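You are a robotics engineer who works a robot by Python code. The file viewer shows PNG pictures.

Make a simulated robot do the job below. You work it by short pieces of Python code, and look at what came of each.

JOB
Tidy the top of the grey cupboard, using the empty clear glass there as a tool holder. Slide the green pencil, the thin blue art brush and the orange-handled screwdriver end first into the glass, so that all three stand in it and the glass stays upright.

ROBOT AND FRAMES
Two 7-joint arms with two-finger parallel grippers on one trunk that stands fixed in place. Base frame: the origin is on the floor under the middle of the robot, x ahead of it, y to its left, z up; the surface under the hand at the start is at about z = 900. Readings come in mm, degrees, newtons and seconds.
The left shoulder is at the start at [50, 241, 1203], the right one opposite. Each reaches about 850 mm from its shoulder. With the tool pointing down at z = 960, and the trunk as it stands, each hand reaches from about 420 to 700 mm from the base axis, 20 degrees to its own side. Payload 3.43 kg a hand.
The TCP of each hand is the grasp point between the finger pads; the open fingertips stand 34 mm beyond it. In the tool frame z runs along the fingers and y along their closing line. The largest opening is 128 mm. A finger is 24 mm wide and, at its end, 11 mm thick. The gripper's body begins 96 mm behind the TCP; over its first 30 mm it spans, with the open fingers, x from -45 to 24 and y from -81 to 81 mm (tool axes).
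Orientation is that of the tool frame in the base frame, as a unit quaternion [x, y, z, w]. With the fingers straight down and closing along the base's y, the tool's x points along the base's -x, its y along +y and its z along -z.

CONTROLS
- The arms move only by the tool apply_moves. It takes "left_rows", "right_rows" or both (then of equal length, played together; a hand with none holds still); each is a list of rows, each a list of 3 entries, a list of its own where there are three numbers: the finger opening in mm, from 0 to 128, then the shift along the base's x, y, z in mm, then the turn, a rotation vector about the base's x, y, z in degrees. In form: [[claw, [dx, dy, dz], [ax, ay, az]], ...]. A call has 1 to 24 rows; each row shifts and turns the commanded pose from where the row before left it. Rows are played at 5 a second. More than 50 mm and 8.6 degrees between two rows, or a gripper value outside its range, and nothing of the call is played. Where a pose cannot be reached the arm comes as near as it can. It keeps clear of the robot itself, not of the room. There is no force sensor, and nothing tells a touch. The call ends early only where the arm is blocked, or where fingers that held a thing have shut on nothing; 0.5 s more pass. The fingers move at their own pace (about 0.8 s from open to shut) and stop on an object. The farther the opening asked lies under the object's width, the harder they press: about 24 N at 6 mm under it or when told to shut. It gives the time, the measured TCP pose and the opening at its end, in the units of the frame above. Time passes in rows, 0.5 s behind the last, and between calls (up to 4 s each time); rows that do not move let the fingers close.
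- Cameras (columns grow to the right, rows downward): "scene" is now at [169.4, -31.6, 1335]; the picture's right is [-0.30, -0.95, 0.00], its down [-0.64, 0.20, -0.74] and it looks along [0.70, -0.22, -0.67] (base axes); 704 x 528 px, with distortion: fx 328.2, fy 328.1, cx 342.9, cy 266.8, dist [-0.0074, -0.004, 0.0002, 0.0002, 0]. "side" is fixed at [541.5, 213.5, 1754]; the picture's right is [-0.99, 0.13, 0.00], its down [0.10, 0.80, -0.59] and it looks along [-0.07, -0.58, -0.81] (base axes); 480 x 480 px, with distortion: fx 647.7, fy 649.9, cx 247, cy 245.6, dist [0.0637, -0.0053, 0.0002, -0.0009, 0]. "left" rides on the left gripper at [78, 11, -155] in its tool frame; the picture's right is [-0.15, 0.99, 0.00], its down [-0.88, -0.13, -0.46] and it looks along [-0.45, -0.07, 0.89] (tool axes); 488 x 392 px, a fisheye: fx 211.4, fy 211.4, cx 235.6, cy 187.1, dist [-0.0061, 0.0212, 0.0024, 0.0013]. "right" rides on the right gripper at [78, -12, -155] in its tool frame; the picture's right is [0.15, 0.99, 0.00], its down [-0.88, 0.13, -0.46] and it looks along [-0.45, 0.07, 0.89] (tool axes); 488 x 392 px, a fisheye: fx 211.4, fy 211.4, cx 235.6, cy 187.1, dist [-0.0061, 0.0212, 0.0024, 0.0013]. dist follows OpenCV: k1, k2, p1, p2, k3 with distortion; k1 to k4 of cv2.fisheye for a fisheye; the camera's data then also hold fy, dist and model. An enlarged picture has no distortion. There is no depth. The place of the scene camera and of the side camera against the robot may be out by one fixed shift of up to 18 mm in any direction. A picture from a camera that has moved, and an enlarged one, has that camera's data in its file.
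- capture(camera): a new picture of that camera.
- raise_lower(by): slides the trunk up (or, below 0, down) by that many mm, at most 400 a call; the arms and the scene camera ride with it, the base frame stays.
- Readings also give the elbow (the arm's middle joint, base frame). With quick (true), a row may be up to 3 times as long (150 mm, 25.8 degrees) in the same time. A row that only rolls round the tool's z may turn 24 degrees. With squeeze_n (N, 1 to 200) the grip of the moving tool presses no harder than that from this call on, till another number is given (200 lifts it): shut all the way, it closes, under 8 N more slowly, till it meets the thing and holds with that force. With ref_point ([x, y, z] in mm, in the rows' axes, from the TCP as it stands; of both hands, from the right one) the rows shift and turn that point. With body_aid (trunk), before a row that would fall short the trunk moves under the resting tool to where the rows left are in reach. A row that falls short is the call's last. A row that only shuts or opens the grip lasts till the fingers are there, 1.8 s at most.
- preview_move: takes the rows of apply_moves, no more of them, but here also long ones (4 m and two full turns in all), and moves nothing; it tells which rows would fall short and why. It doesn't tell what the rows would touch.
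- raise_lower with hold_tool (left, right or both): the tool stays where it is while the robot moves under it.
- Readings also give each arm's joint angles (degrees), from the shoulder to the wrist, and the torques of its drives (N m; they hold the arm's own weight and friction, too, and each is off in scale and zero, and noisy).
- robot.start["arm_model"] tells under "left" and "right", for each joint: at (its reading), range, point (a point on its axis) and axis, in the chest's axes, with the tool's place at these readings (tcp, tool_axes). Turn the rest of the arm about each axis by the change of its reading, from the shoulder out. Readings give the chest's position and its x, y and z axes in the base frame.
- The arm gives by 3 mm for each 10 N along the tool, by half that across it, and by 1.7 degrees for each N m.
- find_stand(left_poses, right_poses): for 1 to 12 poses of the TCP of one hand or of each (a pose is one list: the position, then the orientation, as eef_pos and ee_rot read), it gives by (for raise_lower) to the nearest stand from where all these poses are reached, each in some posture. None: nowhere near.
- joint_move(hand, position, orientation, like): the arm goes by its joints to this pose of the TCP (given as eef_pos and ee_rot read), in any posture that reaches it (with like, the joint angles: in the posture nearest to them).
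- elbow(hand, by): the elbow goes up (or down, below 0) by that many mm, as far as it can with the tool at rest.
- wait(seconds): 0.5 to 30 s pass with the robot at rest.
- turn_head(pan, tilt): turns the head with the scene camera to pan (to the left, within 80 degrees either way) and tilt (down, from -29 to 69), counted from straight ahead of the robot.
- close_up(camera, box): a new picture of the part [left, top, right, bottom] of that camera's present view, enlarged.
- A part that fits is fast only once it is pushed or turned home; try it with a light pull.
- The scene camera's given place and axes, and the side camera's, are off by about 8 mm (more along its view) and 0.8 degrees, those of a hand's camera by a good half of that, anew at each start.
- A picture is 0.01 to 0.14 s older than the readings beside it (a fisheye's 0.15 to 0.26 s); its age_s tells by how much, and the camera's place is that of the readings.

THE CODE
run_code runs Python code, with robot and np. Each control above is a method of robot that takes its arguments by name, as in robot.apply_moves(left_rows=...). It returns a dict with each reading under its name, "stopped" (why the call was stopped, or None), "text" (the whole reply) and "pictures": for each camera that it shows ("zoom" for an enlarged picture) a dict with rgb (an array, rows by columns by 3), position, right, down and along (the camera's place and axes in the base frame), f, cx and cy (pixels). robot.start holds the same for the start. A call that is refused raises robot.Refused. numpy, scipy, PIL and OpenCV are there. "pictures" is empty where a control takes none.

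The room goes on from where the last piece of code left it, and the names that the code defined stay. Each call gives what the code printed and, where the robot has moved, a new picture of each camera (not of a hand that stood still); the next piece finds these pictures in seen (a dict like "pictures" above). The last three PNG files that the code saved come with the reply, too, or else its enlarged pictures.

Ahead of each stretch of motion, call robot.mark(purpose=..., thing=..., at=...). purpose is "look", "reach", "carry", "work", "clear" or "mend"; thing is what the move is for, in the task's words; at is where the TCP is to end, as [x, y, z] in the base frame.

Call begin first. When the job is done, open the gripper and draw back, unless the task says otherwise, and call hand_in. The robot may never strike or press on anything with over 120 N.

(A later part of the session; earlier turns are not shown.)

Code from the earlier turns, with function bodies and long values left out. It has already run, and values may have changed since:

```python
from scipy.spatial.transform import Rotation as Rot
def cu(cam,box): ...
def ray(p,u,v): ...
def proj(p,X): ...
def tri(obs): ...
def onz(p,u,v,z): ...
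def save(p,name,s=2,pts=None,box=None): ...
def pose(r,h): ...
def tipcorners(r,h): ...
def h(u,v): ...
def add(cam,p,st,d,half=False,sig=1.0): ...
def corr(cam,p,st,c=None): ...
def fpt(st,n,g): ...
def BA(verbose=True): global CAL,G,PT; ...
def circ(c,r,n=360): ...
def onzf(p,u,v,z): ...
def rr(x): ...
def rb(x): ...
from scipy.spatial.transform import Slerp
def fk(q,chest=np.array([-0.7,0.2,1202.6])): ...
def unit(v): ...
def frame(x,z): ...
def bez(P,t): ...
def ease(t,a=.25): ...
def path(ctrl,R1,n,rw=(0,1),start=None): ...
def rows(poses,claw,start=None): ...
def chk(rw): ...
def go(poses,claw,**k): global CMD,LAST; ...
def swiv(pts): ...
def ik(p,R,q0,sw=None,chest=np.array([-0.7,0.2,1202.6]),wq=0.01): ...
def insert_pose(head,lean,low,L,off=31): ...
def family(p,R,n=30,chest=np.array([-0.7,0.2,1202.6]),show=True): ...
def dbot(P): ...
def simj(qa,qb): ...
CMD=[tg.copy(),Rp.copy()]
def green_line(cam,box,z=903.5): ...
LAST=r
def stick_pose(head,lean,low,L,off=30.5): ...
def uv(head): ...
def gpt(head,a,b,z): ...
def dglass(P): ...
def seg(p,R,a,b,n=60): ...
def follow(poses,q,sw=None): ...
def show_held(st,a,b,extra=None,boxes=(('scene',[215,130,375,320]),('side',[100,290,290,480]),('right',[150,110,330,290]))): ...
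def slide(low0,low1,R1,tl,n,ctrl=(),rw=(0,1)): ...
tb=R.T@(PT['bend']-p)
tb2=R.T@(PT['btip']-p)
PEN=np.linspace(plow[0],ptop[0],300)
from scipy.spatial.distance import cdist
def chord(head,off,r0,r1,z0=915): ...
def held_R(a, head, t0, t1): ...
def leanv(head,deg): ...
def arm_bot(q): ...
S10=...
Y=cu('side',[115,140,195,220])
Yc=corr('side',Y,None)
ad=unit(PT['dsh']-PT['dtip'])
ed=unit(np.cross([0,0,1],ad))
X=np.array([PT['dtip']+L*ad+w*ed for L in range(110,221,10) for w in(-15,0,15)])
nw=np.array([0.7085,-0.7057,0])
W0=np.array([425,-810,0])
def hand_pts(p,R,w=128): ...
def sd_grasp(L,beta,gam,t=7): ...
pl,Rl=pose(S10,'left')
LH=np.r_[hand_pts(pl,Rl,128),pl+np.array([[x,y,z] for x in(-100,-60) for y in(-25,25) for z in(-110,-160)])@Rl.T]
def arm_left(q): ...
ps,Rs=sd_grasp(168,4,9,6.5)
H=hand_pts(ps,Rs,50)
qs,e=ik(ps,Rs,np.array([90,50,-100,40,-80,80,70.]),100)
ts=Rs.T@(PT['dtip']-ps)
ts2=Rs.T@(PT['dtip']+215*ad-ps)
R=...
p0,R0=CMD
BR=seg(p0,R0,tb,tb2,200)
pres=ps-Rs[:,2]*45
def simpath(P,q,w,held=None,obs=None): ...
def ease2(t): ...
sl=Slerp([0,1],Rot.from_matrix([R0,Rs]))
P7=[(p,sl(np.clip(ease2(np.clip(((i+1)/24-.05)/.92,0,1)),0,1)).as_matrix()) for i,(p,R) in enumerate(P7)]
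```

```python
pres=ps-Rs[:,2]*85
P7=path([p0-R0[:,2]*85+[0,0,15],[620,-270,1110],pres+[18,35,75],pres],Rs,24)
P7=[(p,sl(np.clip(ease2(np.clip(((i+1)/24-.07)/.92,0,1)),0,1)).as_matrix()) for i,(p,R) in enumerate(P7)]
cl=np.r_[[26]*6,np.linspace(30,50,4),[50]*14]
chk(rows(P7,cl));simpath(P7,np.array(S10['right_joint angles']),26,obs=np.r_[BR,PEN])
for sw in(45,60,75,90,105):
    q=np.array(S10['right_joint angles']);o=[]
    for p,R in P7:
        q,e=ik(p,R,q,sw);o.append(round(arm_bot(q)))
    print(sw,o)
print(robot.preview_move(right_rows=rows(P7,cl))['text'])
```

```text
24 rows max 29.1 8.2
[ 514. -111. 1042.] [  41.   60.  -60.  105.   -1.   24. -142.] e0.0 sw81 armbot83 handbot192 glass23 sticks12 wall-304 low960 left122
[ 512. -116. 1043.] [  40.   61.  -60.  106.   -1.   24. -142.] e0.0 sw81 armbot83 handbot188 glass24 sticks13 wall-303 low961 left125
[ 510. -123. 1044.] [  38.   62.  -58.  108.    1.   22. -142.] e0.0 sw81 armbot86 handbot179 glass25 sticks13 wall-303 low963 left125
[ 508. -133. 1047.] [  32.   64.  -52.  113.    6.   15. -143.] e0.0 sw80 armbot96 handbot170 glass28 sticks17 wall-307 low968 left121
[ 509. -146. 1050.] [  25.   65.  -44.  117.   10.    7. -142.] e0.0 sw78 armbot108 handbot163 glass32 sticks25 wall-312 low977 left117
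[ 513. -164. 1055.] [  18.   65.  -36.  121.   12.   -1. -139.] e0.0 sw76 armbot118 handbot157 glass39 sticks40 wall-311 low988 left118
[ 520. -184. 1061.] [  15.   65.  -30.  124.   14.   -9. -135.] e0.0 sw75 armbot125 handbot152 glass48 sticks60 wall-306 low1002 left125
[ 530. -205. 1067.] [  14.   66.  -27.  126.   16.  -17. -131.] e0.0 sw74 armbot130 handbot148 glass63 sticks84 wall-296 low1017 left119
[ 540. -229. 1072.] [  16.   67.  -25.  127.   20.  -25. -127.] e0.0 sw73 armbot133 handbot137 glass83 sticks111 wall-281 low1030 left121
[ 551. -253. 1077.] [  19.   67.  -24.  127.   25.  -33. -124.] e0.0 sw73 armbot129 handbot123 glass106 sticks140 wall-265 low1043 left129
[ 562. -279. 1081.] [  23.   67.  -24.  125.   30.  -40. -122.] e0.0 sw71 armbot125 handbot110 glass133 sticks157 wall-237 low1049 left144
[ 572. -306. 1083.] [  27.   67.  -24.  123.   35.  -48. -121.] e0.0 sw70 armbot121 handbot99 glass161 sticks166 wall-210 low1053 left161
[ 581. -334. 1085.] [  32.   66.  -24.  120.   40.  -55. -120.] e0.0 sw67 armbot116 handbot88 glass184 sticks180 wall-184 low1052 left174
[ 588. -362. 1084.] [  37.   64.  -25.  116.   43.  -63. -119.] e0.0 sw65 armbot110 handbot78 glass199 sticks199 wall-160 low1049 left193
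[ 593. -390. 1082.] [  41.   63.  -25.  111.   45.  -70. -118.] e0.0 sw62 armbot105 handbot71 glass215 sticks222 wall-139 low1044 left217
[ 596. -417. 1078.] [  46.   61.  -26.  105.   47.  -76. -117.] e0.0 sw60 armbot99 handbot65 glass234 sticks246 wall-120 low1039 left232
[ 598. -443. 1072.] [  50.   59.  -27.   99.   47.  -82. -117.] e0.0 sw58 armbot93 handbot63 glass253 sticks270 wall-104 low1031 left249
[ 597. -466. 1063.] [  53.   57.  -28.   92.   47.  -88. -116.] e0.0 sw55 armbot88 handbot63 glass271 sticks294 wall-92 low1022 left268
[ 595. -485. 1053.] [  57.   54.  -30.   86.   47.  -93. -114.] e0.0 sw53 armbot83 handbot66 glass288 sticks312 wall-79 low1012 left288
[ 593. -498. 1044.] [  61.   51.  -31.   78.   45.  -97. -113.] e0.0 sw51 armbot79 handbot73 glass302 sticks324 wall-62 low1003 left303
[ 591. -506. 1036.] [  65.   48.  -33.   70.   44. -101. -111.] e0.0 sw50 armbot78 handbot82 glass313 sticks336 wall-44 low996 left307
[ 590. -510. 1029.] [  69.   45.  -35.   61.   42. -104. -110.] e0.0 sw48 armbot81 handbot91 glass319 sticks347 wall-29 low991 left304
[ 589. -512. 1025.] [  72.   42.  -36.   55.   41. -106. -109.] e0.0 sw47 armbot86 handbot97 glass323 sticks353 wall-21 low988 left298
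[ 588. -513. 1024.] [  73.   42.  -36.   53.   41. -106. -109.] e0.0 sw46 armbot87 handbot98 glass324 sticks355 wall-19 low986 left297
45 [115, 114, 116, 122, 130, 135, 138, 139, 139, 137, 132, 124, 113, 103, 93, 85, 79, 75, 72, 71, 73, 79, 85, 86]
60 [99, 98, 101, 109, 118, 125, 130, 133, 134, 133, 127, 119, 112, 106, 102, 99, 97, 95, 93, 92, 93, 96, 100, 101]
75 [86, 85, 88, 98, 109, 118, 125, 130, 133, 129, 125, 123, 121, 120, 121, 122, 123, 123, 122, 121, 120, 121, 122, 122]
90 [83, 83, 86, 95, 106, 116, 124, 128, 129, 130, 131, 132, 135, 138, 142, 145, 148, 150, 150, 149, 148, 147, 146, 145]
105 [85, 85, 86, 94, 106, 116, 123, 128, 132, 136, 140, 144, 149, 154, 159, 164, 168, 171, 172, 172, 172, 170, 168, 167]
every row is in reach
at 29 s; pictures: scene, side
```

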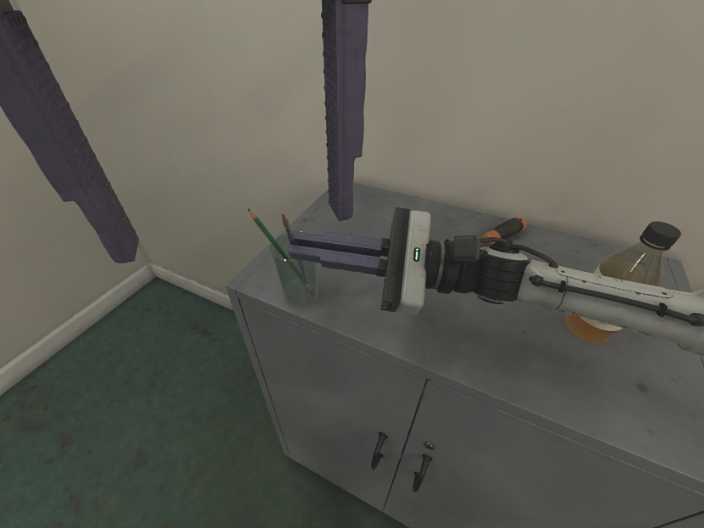

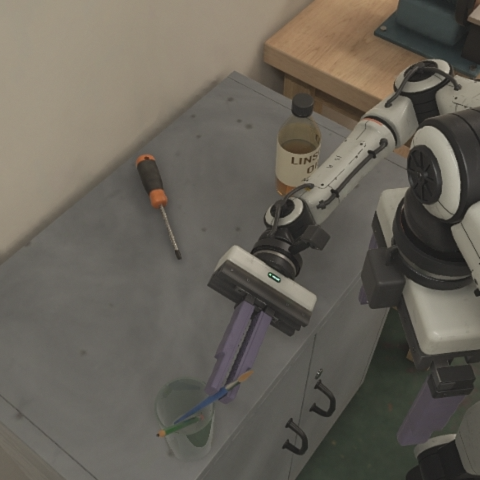

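```python
robot.mark(purpose='clear',thing='thin blue art brush',at=CMD[0].round(1).tolist())
robot.apply_moves(right_rows=[[26,[0,0,0],[0,0,0]]])
robot.mark(purpose='reach',thing='orange-handled screwdriver',at=ps.round(1).tolist())
r=go(P7,cl);S11=LAST
qn=np.array(S11['right_joint angles']);print(swiv(fk(qn)[2]),arm_bot(qn))
V=show_held(S11,None,None,np.r_[PEN[::30],X,[PT['dtip'],PT['dhole']]],boxes=(('scene',[205,175,395,317]),('side',[130,320,290,480]),('right',[150,90,330,270])))
```

```text
24 rows max 29.1 8.2
time_s: 34.5
left_eef_pos: [373.5, -29.7, 1222.5]
left_ee_rot: [-0.001, 1.0, -0.002, 0.0]
left_grip_width: 127.8
left_joint angles: [124.4, 5.8, -84.8, 80.4, -56.9, 102.8, -99.8]
left_joint torques: [13.25, 3.53, 6.4, -2.5, 0.01, -0.08, 0.06]
left_elbow: [306.1, 251.5, 1382.2]
right_eef_pos: [588.2, -512.2, 1023.9]
right_ee_rot: [0.772, -0.626, 0.102, 0.038]
right_grip_width: 50.1
right_joint angles: [71.8, 40.8, -33.1, 53.2, 38.1, -106.6, -109.5]
right_joint torques: [20.42, 2.56, 3.77, 2.4, -0.22, 0.13, -0.05]
right_elbow: [286.0, -430.9, 1139.9]
right joints allow a turn about the tool's z of: [310.0, -70.0]
trunk travel left (down, up): [-374.0, 27.0]
chest position: [-0.2, -0.6, 1204.4]
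chest axes: [[1.0, 0.0, -0.0001], [0.0, 1.0, 0.0], [0.0001, 0.0, 1.0]]
head pan, tilt: [-17.7, 42.4]
stopped None err [-0.2  0.9  0.1] [ 0.25  0.09 -0.29]
43.83549358684223 84.93508692250049
at 35 s; pictures: scene, right, side, a.png, b.png, c.png
```

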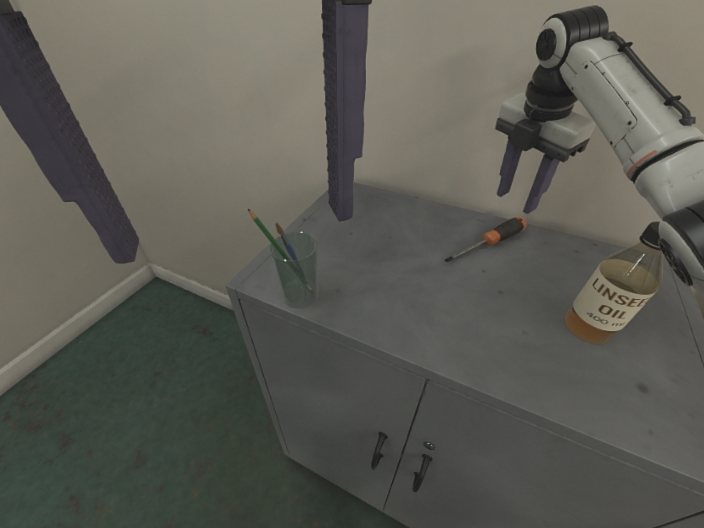

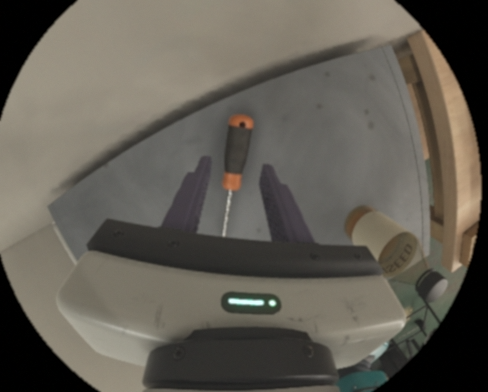

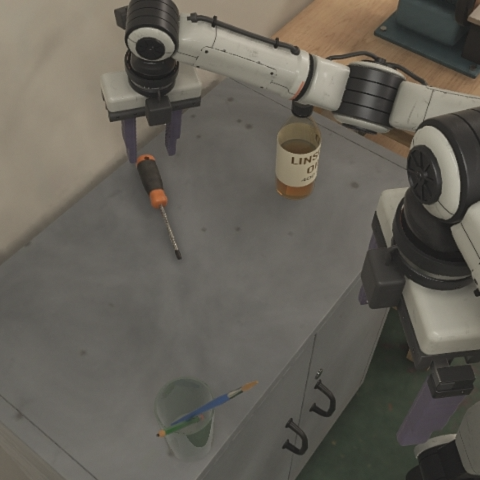

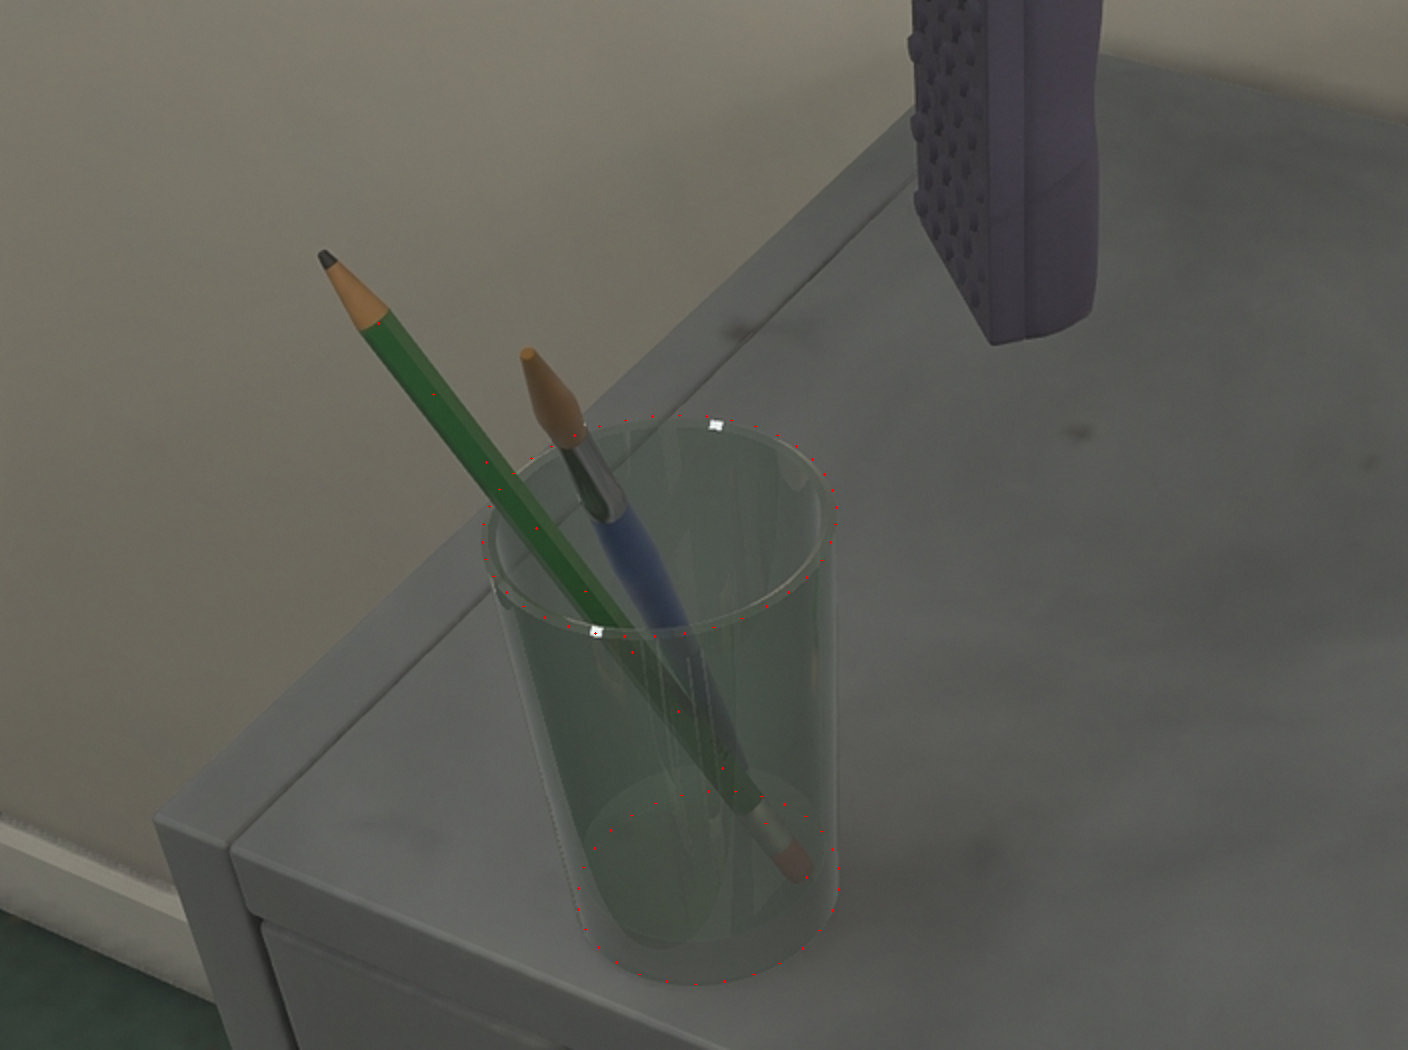

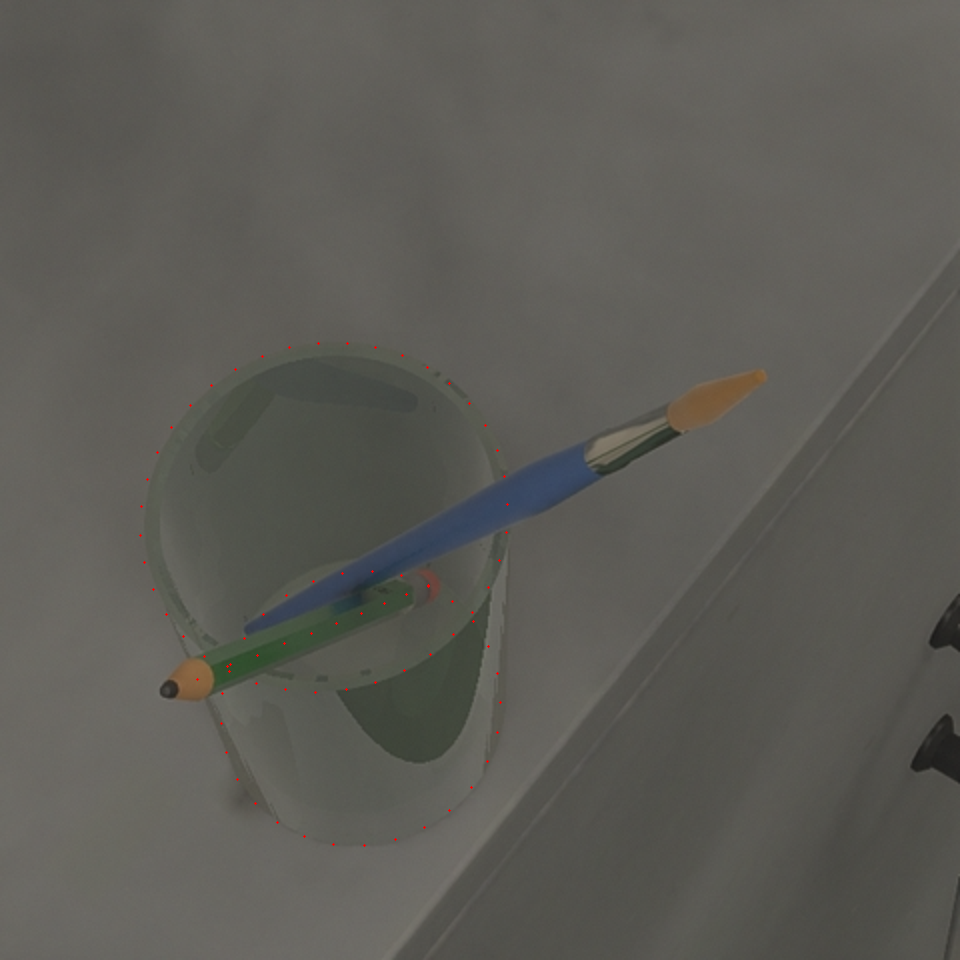

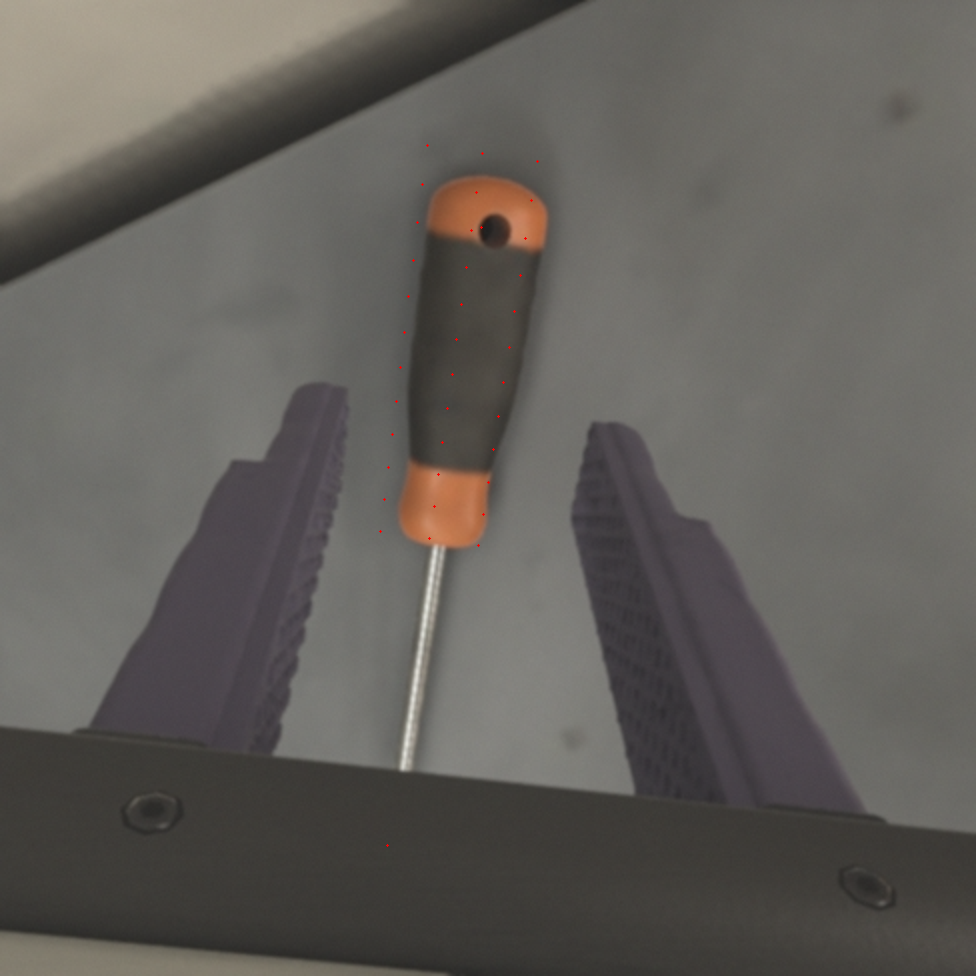

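```python
btop=tri([(V[0],*h(527,354)),(V[1],*h(762,376))]);blow=onz(V[1],*h(248,630),912.8);print(btop,blow,np.linalg.norm(btop[0]-blow))
BR=np.linspace(blow,btop[0],300);OB=np.r_[BR,PEN]
for hs in (-85,-70,-55,-40):
    for os_ in (5,7,9,11):
        l2,a2=chord(hs,os_,24,21);D=np.linspace(l2,l2+110*a2,200);print(f'({hs},{os_}): {cdist(D,PEN).min():.1f}/{cdist(D,BR).min():.1f}',end='  ')
    print()
HS=-55;GH=30
los,as_=chord(HS,8,24,21)
Rsf=held_R(as_,GH,ts,ts2);psf=los-Rsf@ts
Rsa=held_R(leanv(HS,22),GH,ts,ts2);psa=gpt(HS,16,8,1028)-Rsa@ts
for sw in (75,95):
    q,e=ik(*CMD,qn,sw);print(sw,q.round(0),fk(q)[2][3].round(0))
    q,e=follow(path([ps],Rs,5),q);print('grasp',q.round(0),arm_bot(q))
    P8=path([ps+[-5,20,130],psa+[-5,-140,5],psa],Rsa,18,(.12,1),start=[ps,Rs]);chk(rows(P8,0,start=[ps,Rs]))
    simpath(P8+path([psf],Rsf,3,start=P8[-1]),q,33,held=(ts,ts2),obs=OB)
```

```text
(array([ 490.5,  -62.1, 1109.9]), [0.0, 0.0]) [ 593.8 -104.5  912.8] 226.53269079759778
(-85,5): 7.8/10.3  (-85,7): 9.6/11.9  (-85,9): 11.5/13.5  (-85,11): 13.3/15.1  
(-70,5): 6.9/10.7  (-70,7): 8.6/12.5  (-70,9): 10.3/14.3  (-70,11): 11.9/16.0  
(-55,5): 5.9/10.9  (-55,7): 7.4/12.8  (-55,9): 8.9/14.7  (-55,11): 10.3/16.6  
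(-40,5): 4.9/10.9  (-40,7): 6.1/12.9  (-40,9): 7.4/14.9  (-40,11): 8.5/16.9  
75 [  87.   49.  -72.   53.   68.  -95. -101.] [ 266. -463. 1198.]
grasp [  79.   47.  -73.   46.   68.  -85. -104.] 78.50381622341794
18 rows max 37.8 8.9
[ 598. -529.  944.] [  80.   47.  -73.   46.   68.  -85. -104.] e0.0 sw78 armbot80 handbot101 glass315 sticks356 wall-1 low906 left313 | tip[ 565. -370.  908.] g250.0 s261.1
[ 597. -527.  954.] [  81.   47.  -73.   47.   67.  -86. -103.] e0.0 sw78 armbot85 handbot101 glass315 sticks357 wall-3 low916 left313 | tip[ 564. -368.  918.] g247.5 s259.0
[ 597. -522.  970.] [  82.   49.  -72.   51.   67.  -88. -102.] e0.0 sw78 armbot93 handbot100 glass313 sticks356 wall-9 low932 left315 | tip[ 563. -364.  933.] g242.4 s255.3
[ 596. -512.  991.] [  82.   52.  -72.   59.   67.  -88. -100.] e0.0 sw77 armbot101 handbot94 glass308 sticks349 wall-23 low952 left318 | tip[ 558. -356.  950.] g234.0 s249.5
[ 596. -496. 1018.] [ 83.  56. -71.  70.  67. -87. -98.] e0.0 sw77 armbot112 handbot87 glass300 sticks336 wall-46 low977 left312 | tip[ 551. -343.  970.] g221.0 s240.9
[ 595. -475. 1044.] [ 82.  61. -69.  81.  65. -84. -95.] e0.0 sw77 armbot123 handbot82 glass289 sticks318 wall-77 low1001 left291 | tip[ 543. -328.  985.] g205.9 s230.7
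[ 595. -450. 1068.] [ 82.  65. -68.  91.  63. -80. -94.] e0.0 sw77 armbot134 handbot84 glass274 sticks297 wall-101 low1024 left258 | tip[ 537. -310.  999.] g188.1 s219.0
[ 595. -421. 1091.] [ 82.  67. -67. 100.  60. -75. -92.] e0.0 sw78 armbot143 handbot91 glass261 sticks275 wall-123 low1046 left227 | tip[ 533. -290. 1010.] g168.1 s203.4
[ 595. -390. 1111.] [ 81.  69. -67. 107.  57. -71. -90.] e0.0 sw78 armbot151 handbot102 glass249 sticks252 wall-144 low1068 left198 | tip[ 532. -267. 1020.] g146.7 s182.9
[ 595. -358. 1130.] [ 80.  70. -66. 113.  51. -66. -88.] e0.0 sw79 armbot155 handbot116 glass239 sticks224 wall-163 low1088 left172 | tip[ 533. -243. 1027.] g124.0 s160.2
[ 595. -323. 1146.] [ 79.  70. -66. 117.  45. -61. -86.] e0.0 sw80 armbot157 handbot134 glass219 sticks198 wall-184 low1106 left149 | tip[ 536. -218. 1033.] g100.2 s136.0
[ 596. -288. 1159.] [ 77.  69. -66. 121.  37. -56. -84.] e0.0 sw80 armbot154 handbot154 glass202 sticks172 wall-206 low1114 left129 | tip[ 542. -191. 1036.] g75.8 s110.9
[ 596. -253. 1170.] [ 74.  67. -66. 123.  28. -52. -82.] e0.0 sw80 armbot148 handbot176 glass190 sticks147 wall-229 low1113 left106 | tip[ 549. -165. 1037.] g51.9 s85.9
[ 597. -220. 1177.] [ 70.  65. -66. 124.  17. -46. -80.] e0.0 sw80 armbot139 handbot197 glass180 sticks124 wall-251 low1110 left88 | tip[ 559. -139. 1037.] g32.1 s63.6
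[ 598. -194. 1180.] [ 66.  63. -65. 123.   6. -39. -77.] e0.0 sw79 armbot128 handbot214 glass168 sticks104 wall-270 low1105 left75 | tip[ 569. -121. 1034.] g24.3 s51.4
[ 598. -176. 1181.] [ 61.  61. -63. 121.  -4. -33. -75.] e0.0 sw78 armbot120 handbot227 glass155 sticks90 wall-283 low1100 left73 | tip[ 579. -108. 1031.] g25.3 s48.0
[ 599. -165. 1181.] [ 58.  60. -61. 120. -10. -29. -74.] e0.0 sw77 armbot115 handbot236 glass147 sticks82 wall-284 low1096 left74 | tip[ 585. -100. 1029.] g25.3 s41.8
[ 599. -162. 1181.] [ 57.  59. -61. 119. -12. -28. -73.] e0.0 sw76 armbot114 handbot239 glass144 sticks79 wall-285 low1095 left75 | tip[ 587.  -98. 1028.] g24.6 s39.3
[ 593. -154. 1149.] [ 50.  57. -58. 119. -20. -28. -70.] e0.0 sw74 armbot116 handbot228 glass117 sticks59 wall-294 low1063 left78 | tip[581. -89. 997.] g19.2 s18.1
[ 585. -142. 1098.] [ 40.  53. -55. 118. -32. -28. -65.] e0.0 sw70 armbot117 handbot212 glass78 sticks55 wall-309 low1011 left82 | tip[571. -75. 946.] g15.0 s6.2
[ 580. -134. 1066.] [ 33.  50. -54. 116. -40. -27. -62.] e0.0 sw67 armbot126 handbot207 glass47 sticks46 wall-318 low979 left99 | tip[565. -66. 915.] g4.5 s8.2
95 [ 101.   50. -100.   53.   85.  -87.  -99.] [ 262. -465. 1239.]
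grasp [  91.   47. -101.   46.   86.  -77. -102.] 102.2155756479519
18 rows max 37.8 8.9
[ 598. -529.  944.] [  91.   47. -101.   46.   86.  -77. -102.] e0.0 sw99 armbot104 handbot101 glass315 sticks356 wall-1 low906 left311 | tip[ 565. -370.  908.] g250.0 s261.1
[ 597. -527.  954.] [  93.   48. -101.   47.   86.  -78. -101.] e0.0 sw99 armbot110 handbot101 glass315 sticks357 wall-3 low916 left311 | tip[ 564. -368.  918.] g247.5 s259.0
[ 597. -522.  970.] [  94.   49. -101.   51.   85.  -79. -100.] e0.0 sw98 armbot119 handbot100 glass313 sticks356 wall-9 low932 left314 | tip[ 563. -364.  933.] g242.4 s255.3
[ 596. -512.  991.] [  97.   53. -100.   59.   83.  -79.  -98.] e0.0 sw96 armbot131 handbot94 glass308 sticks349 wall-23 low952 left318 | tip[ 558. -356.  950.] g234.0 s249.5
[ 596. -496. 1018.] [ 100.   57. -100.   70.   80.  -77.  -95.] e0.0 sw94 armbot143 handbot87 glass300 sticks336 wall-46 low977 left312 | tip[ 551. -343.  970.] g221.0 s240.9
[ 595. -475. 1044.] [102.  62. -99.  81.  76. -74. -92.] e0.0 sw92 armbot152 handbot82 glass289 sticks318 wall-77 low1001 left291 | tip[ 543. -328.  985.] g205.9 s230.7
[ 595. -450. 1068.] [104.  66. -98.  91.  71. -71. -90.] e0.0 sw90 armbot160 handbot84 glass274 sticks297 wall-101 low1024 left258 | tip[ 537. -310.  999.] g188.1 s219.0
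[ 595. -421. 1091.] [105.  68. -97. 100.  66. -67. -88.] e0.0 sw89 armbot167 handbot91 glass261 sticks275 wall-123 low1046 left227 | tip[ 533. -290. 1010.] g168.1 s203.4
[ 595. -390. 1111.] [105.  70. -96. 107.  61. -63. -85.] e0.0 sw89 armbot173 handbot102 glass249 sticks252 wall-144 low1068 left198 | tip[ 532. -267. 1020.] g146.7 s182.9
[ 595. -358. 1130.] [104.  71. -95. 113.  54. -59. -82.] e0.0 sw89 armbot176 handbot116 glass239 sticks224 wall-163 low1088 left172 | tip[ 533. -243. 1027.] g124.0 s160.2
[ 595. -323. 1146.] [103.  71. -95. 117.  46. -55. -79.] e0.0 sw89 armbot177 handbot134 glass219 sticks198 wall-184 low1106 left149 | tip[ 536. -218. 1033.] g100.2 s136.0
[ 596. -288. 1159.] [101.  70. -94. 121.  36. -51. -75.] e0.0 sw90 armbot175 handbot154 glass202 sticks172 wall-206 low1114 left129 | tip[ 542. -191. 1036.] g75.8 s110.9
[ 596. -253. 1170.] [ 98.  69. -94. 123.  25. -47. -71.] e0.0 sw91 armbot170 handbot176 glass190 sticks147 wall-229 low1113 left106 | tip[ 549. -165. 1037.] g51.9 s85.9
[ 597. -220. 1177.] [ 93.  67. -93. 124.  12. -44. -66.] e0.0 sw91 armbot160 handbot197 glass180 sticks124 wall-251 low1110 left88 | tip[ 559. -139. 1037.] g32.1 s63.6
[ 598. -194. 1180.] [ 88.  65. -91. 123.  -2. -39. -61.] e0.0 sw91 armbot147 handbot214 glass168 sticks104 wall-270 low1105 left75 | tip[ 569. -121. 1034.] g24.3 s51.4
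[ 598. -176. 1181.] [ 83.  64. -88. 121. -14. -35. -57.] e0.0 sw90 armbot135 handbot227 glass155 sticks90 wall-283 low1100 left73 | tip[ 579. -108. 1031.] g25.3 s48.0
[ 599. -165. 1181.] [ 79.  63. -86. 120. -22. -32. -53.] e0.0 sw89 armbot127 handbot236 glass147 sticks82 wall-284 low1096 left74 | tip[ 585. -100. 1029.] g25.3 s41.8
[ 599. -162. 1181.] [ 78.  62. -86. 119. -24. -31. -52.] e0.0 sw89 armbot125 handbot239 glass144 sticks79 wall-285 low1095 left75 | tip[ 587.  -98. 1028.] g24.6 s39.3
[ 593. -154. 1149.] [ 73.  61. -85. 119. -32. -34. -48.] e0.0 sw88 armbot116 handbot228 glass117 sticks59 wall-294 low1063 left78 | tip[581. -89. 997.] g19.2 s18.1
[ 585. -142. 1098.] [ 65.  58. -86. 118. -43. -37. -43.] e0.0 sw88 armbot111 handbot212 glass78 sticks55 wall-309 low1011 left82 | tip[571. -75. 946.] g15.0 s6.2
[ 580. -134. 1066.] [ 60.  56. -86. 116. -49. -39. -39.] e0.0 sw88 armbot111 handbot207 glass47 sticks46 wall-318 low979 left99 | tip[565. -66. 915.] g4.5 s8.2
at 35 s; pictures: none, as the robot has not moved
```

```python
r=robot.elbow(hand='right',by=100);LAST=S12=r;print(r['text'])
qn=np.array(r['right_joint angles']);print(swiv(fk(qn)[2]),arm_bot(qn))
FP=np.array([fpt(S12,('right',s,x),G) for s in(-1,1) for x in(-1,1)])
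V=show_held(S12,None,None,np.r_[X,[PT['dtip'],PT['dhole']],FP],boxes=(('scene',[435,175,565,272]),('side',[110,140,240,270]),('right',[170,100,310,240])))
```

```text
time_s: 36.6
left_eef_pos: [373.5, -29.8, 1222.4]
left_ee_rot: [-0.001, 1.0, -0.002, 0.0]
left_grip_width: 127.8
left_joint angles: [124.4, 5.8, -84.6, 80.3, -57.0, 103.1, -99.8]
left_joint torques: [13.62, 3.27, 6.03, -2.24, -0.03, -0.08, 0.06]
left_elbow: [305.4, 253.6, 1381.1]
right_eef_pos: [589.7, -513.5, 1024.4]
right_ee_rot: [0.773, -0.625, 0.104, 0.038]
right_grip_width: 50.1
right_joint angles: [100.3, 49.7, -99.5, 53.4, 85.0, -86.8, -98.7]
right_joint torques: [19.53, -2.03, 5.77, -1.6, -0.32, -0.01, -0.1]
right_elbow: [262.8, -464.8, 1237.0]
trunk travel left (down, up): [-374.0, 27.0]
chest position: [0.9, 0.6, 1202.5]
chest axes: [[1.0, 0.0, -0.0001], [0.0, 1.0, 0.0], [0.0001, 0.0, 1.0]]
head pan, tilt: [-17.7, 42.4]
94.39380303713736 151.75720222763985
at 37 s; pictures: scene, side, a.png, b.png, c.png
```

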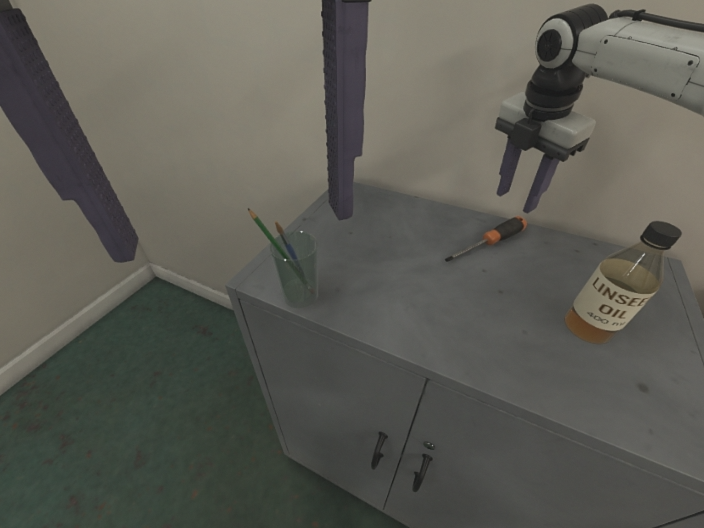

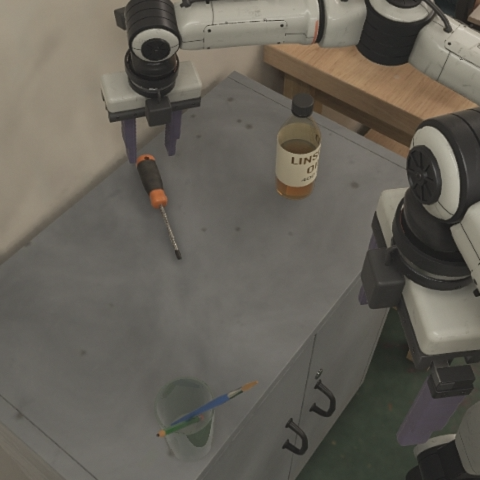

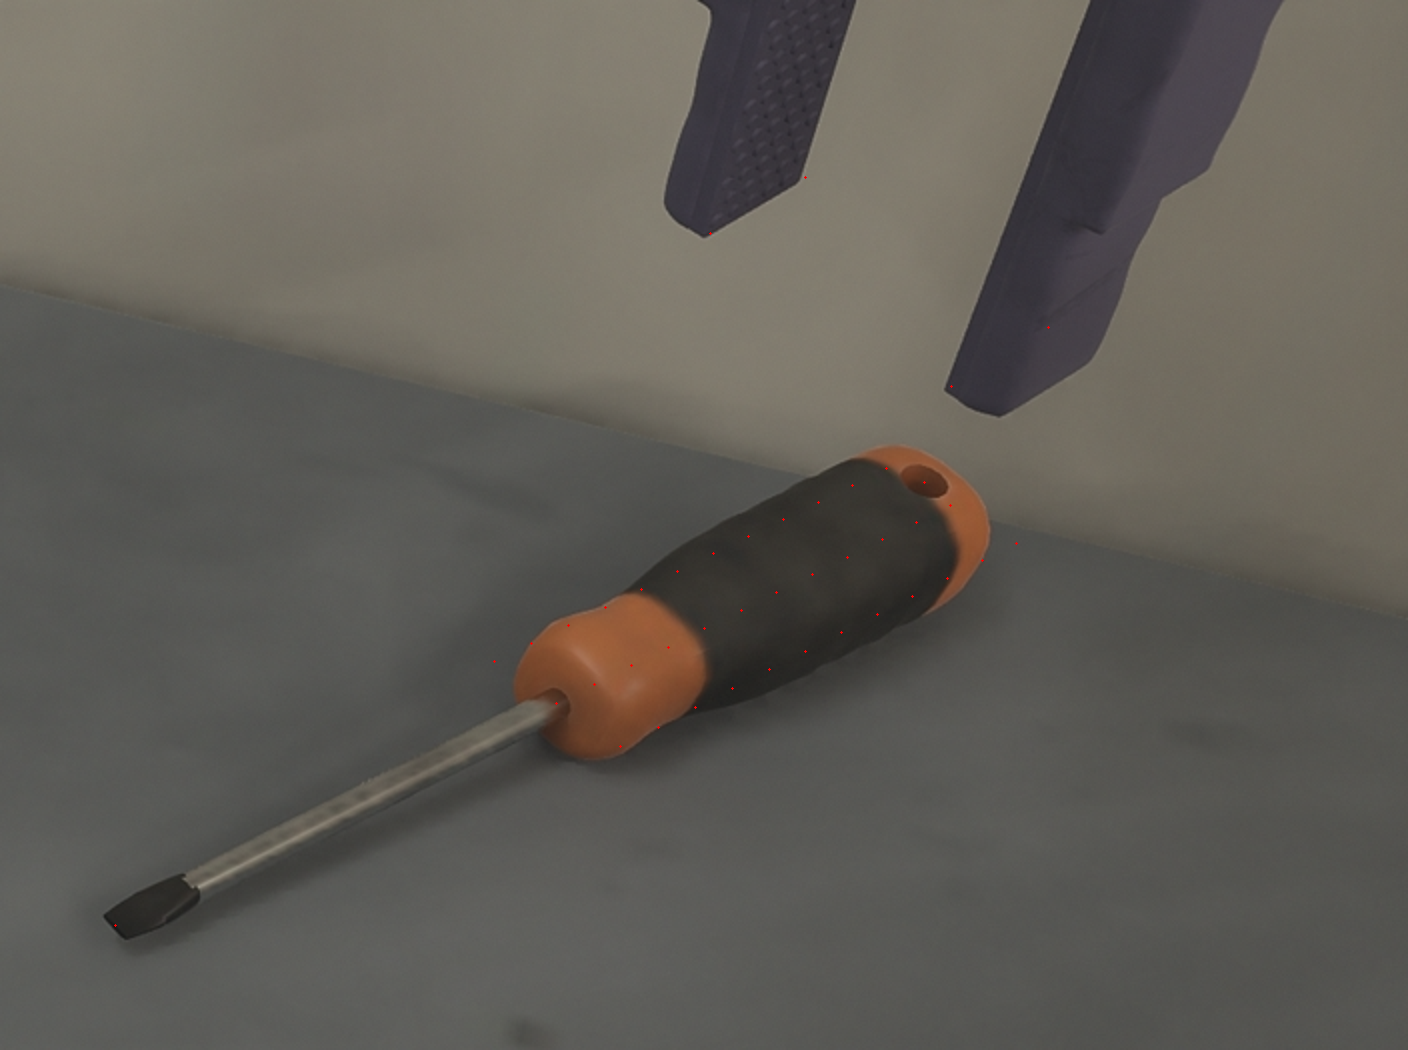

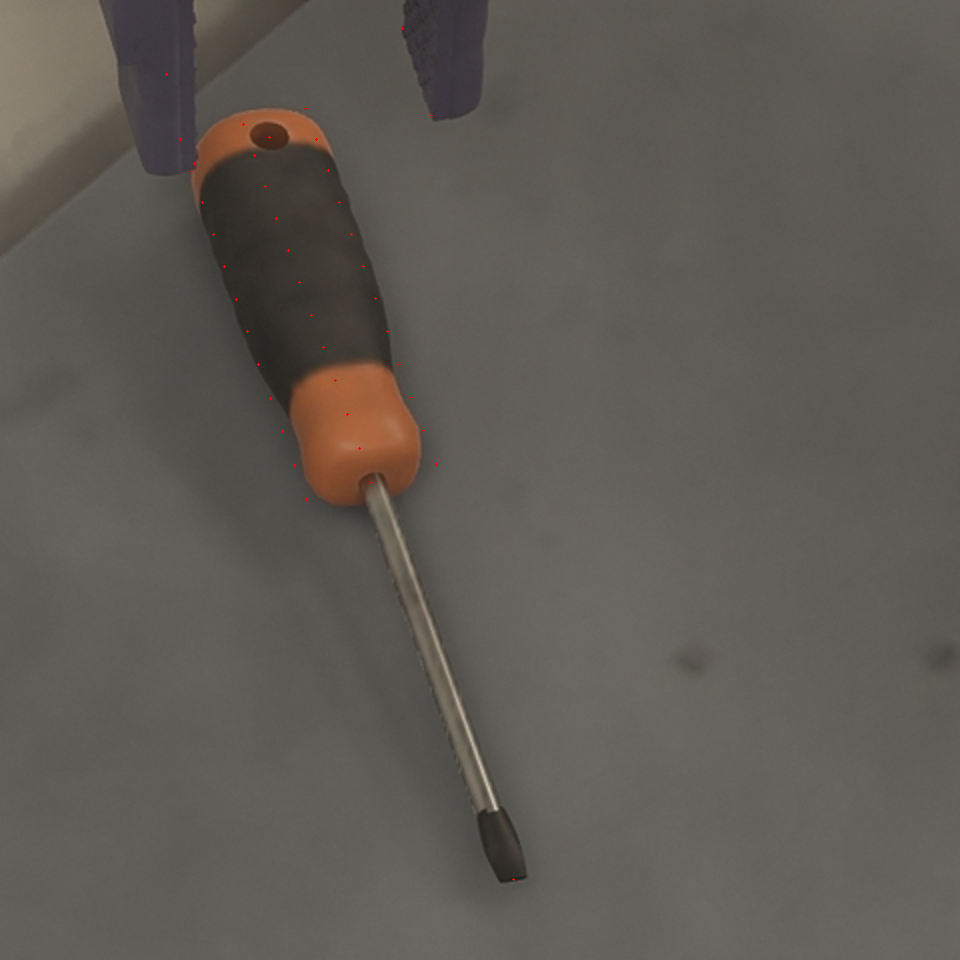

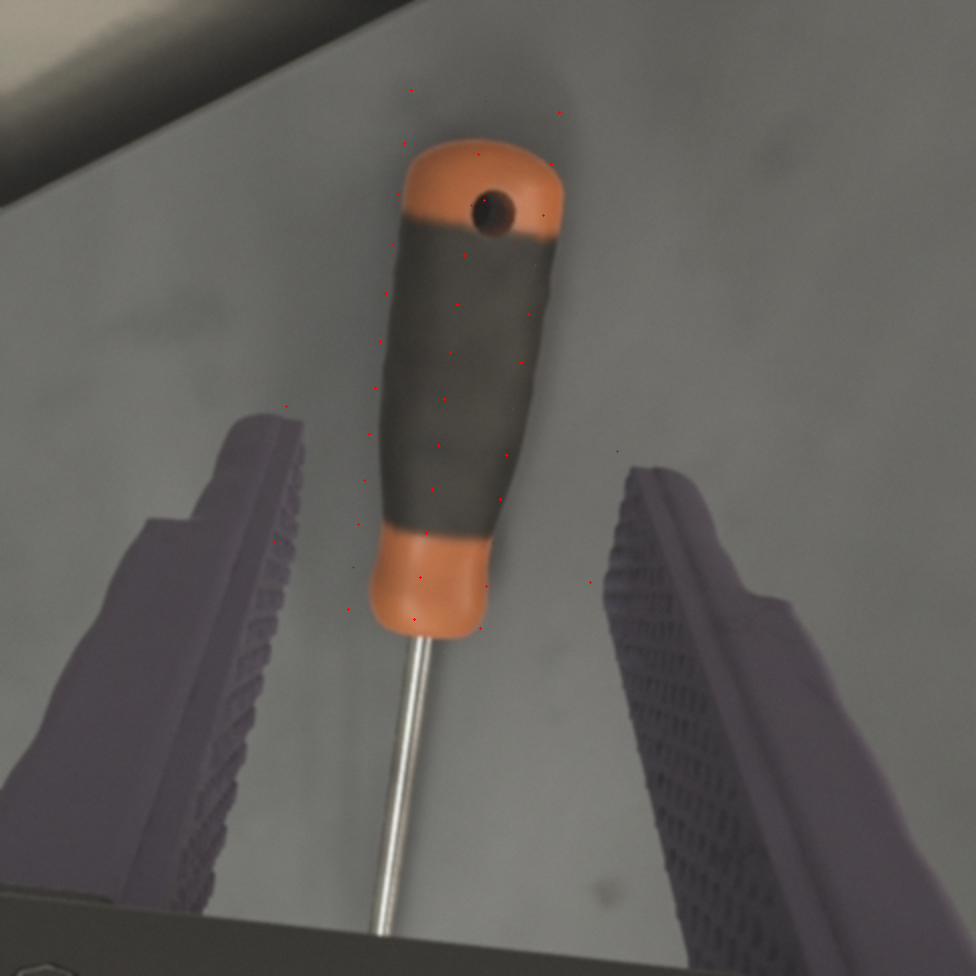

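```python
P=path([ps+[-1.5,0,0.5]],Rs,6)
pv=robot.preview_move(right_rows=rows(P,50))['text'];print(pv)
if 'short' not in pv:
    r=go(P,50);S13=LAST
    FP=np.array([fpt(S13,('right',s,x),G) for s in(-1,1) for x in(-1,1)])
    V=show_held(S13,None,None,np.r_[[PT['dtip'],PT['dhole'],PT['dsh']],FP],boxes=(('scene',[435,175,565,272]),('side',[110,140,240,270]),('right',[170,100,310,240])))
```

```text
every row is in reach
6 rows max 18.7 0.0
time_s: 38.2
left_eef_pos: [373.6, -29.7, 1222.5]
left_ee_rot: [-0.001, 1.0, -0.002, 0.0]
left_grip_width: 127.8
left_joint angles: [124.4, 5.8, -84.6, 80.3, -57.0, 103.0, -99.8]
left_joint torques: [13.57, 3.03, 5.89, -2.59, 0.01, -0.07, 0.01]
left_elbow: [305.4, 253.6, 1381.1]
right_eef_pos: [596.9, -529.6, 943.2]
right_ee_rot: [0.773, -0.624, 0.104, 0.039]
right_grip_width: 50.1
right_joint angles: [91.7, 47.9, -101.6, 47.3, 86.9, -76.6, -101.4]
right_joint torques: [21.05, 0.06, 4.91, -1.47, -0.32, 0.04, 0.0]
right_elbow: [271.4, -459.7, 1206.2]
right joints allow a turn about the tool's z of: [270.0, -70.0]
trunk travel left (down, up): [-374.0, 27.0]
chest position: [0.9, 0.6, 1202.7]
chest axes: [[1.0, 0.0, -0.0001], [0.0, 1.0, 0.0], [0.0001, 0.0, 1.0]]
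head pan, tilt: [-17.7, 42.4]
stopped None err [ 0.5 -0.3  1.8] [-0.    0.01 -0.04]
at 38 s; pictures: scene, right, side, a.png, b.png, c.png
```

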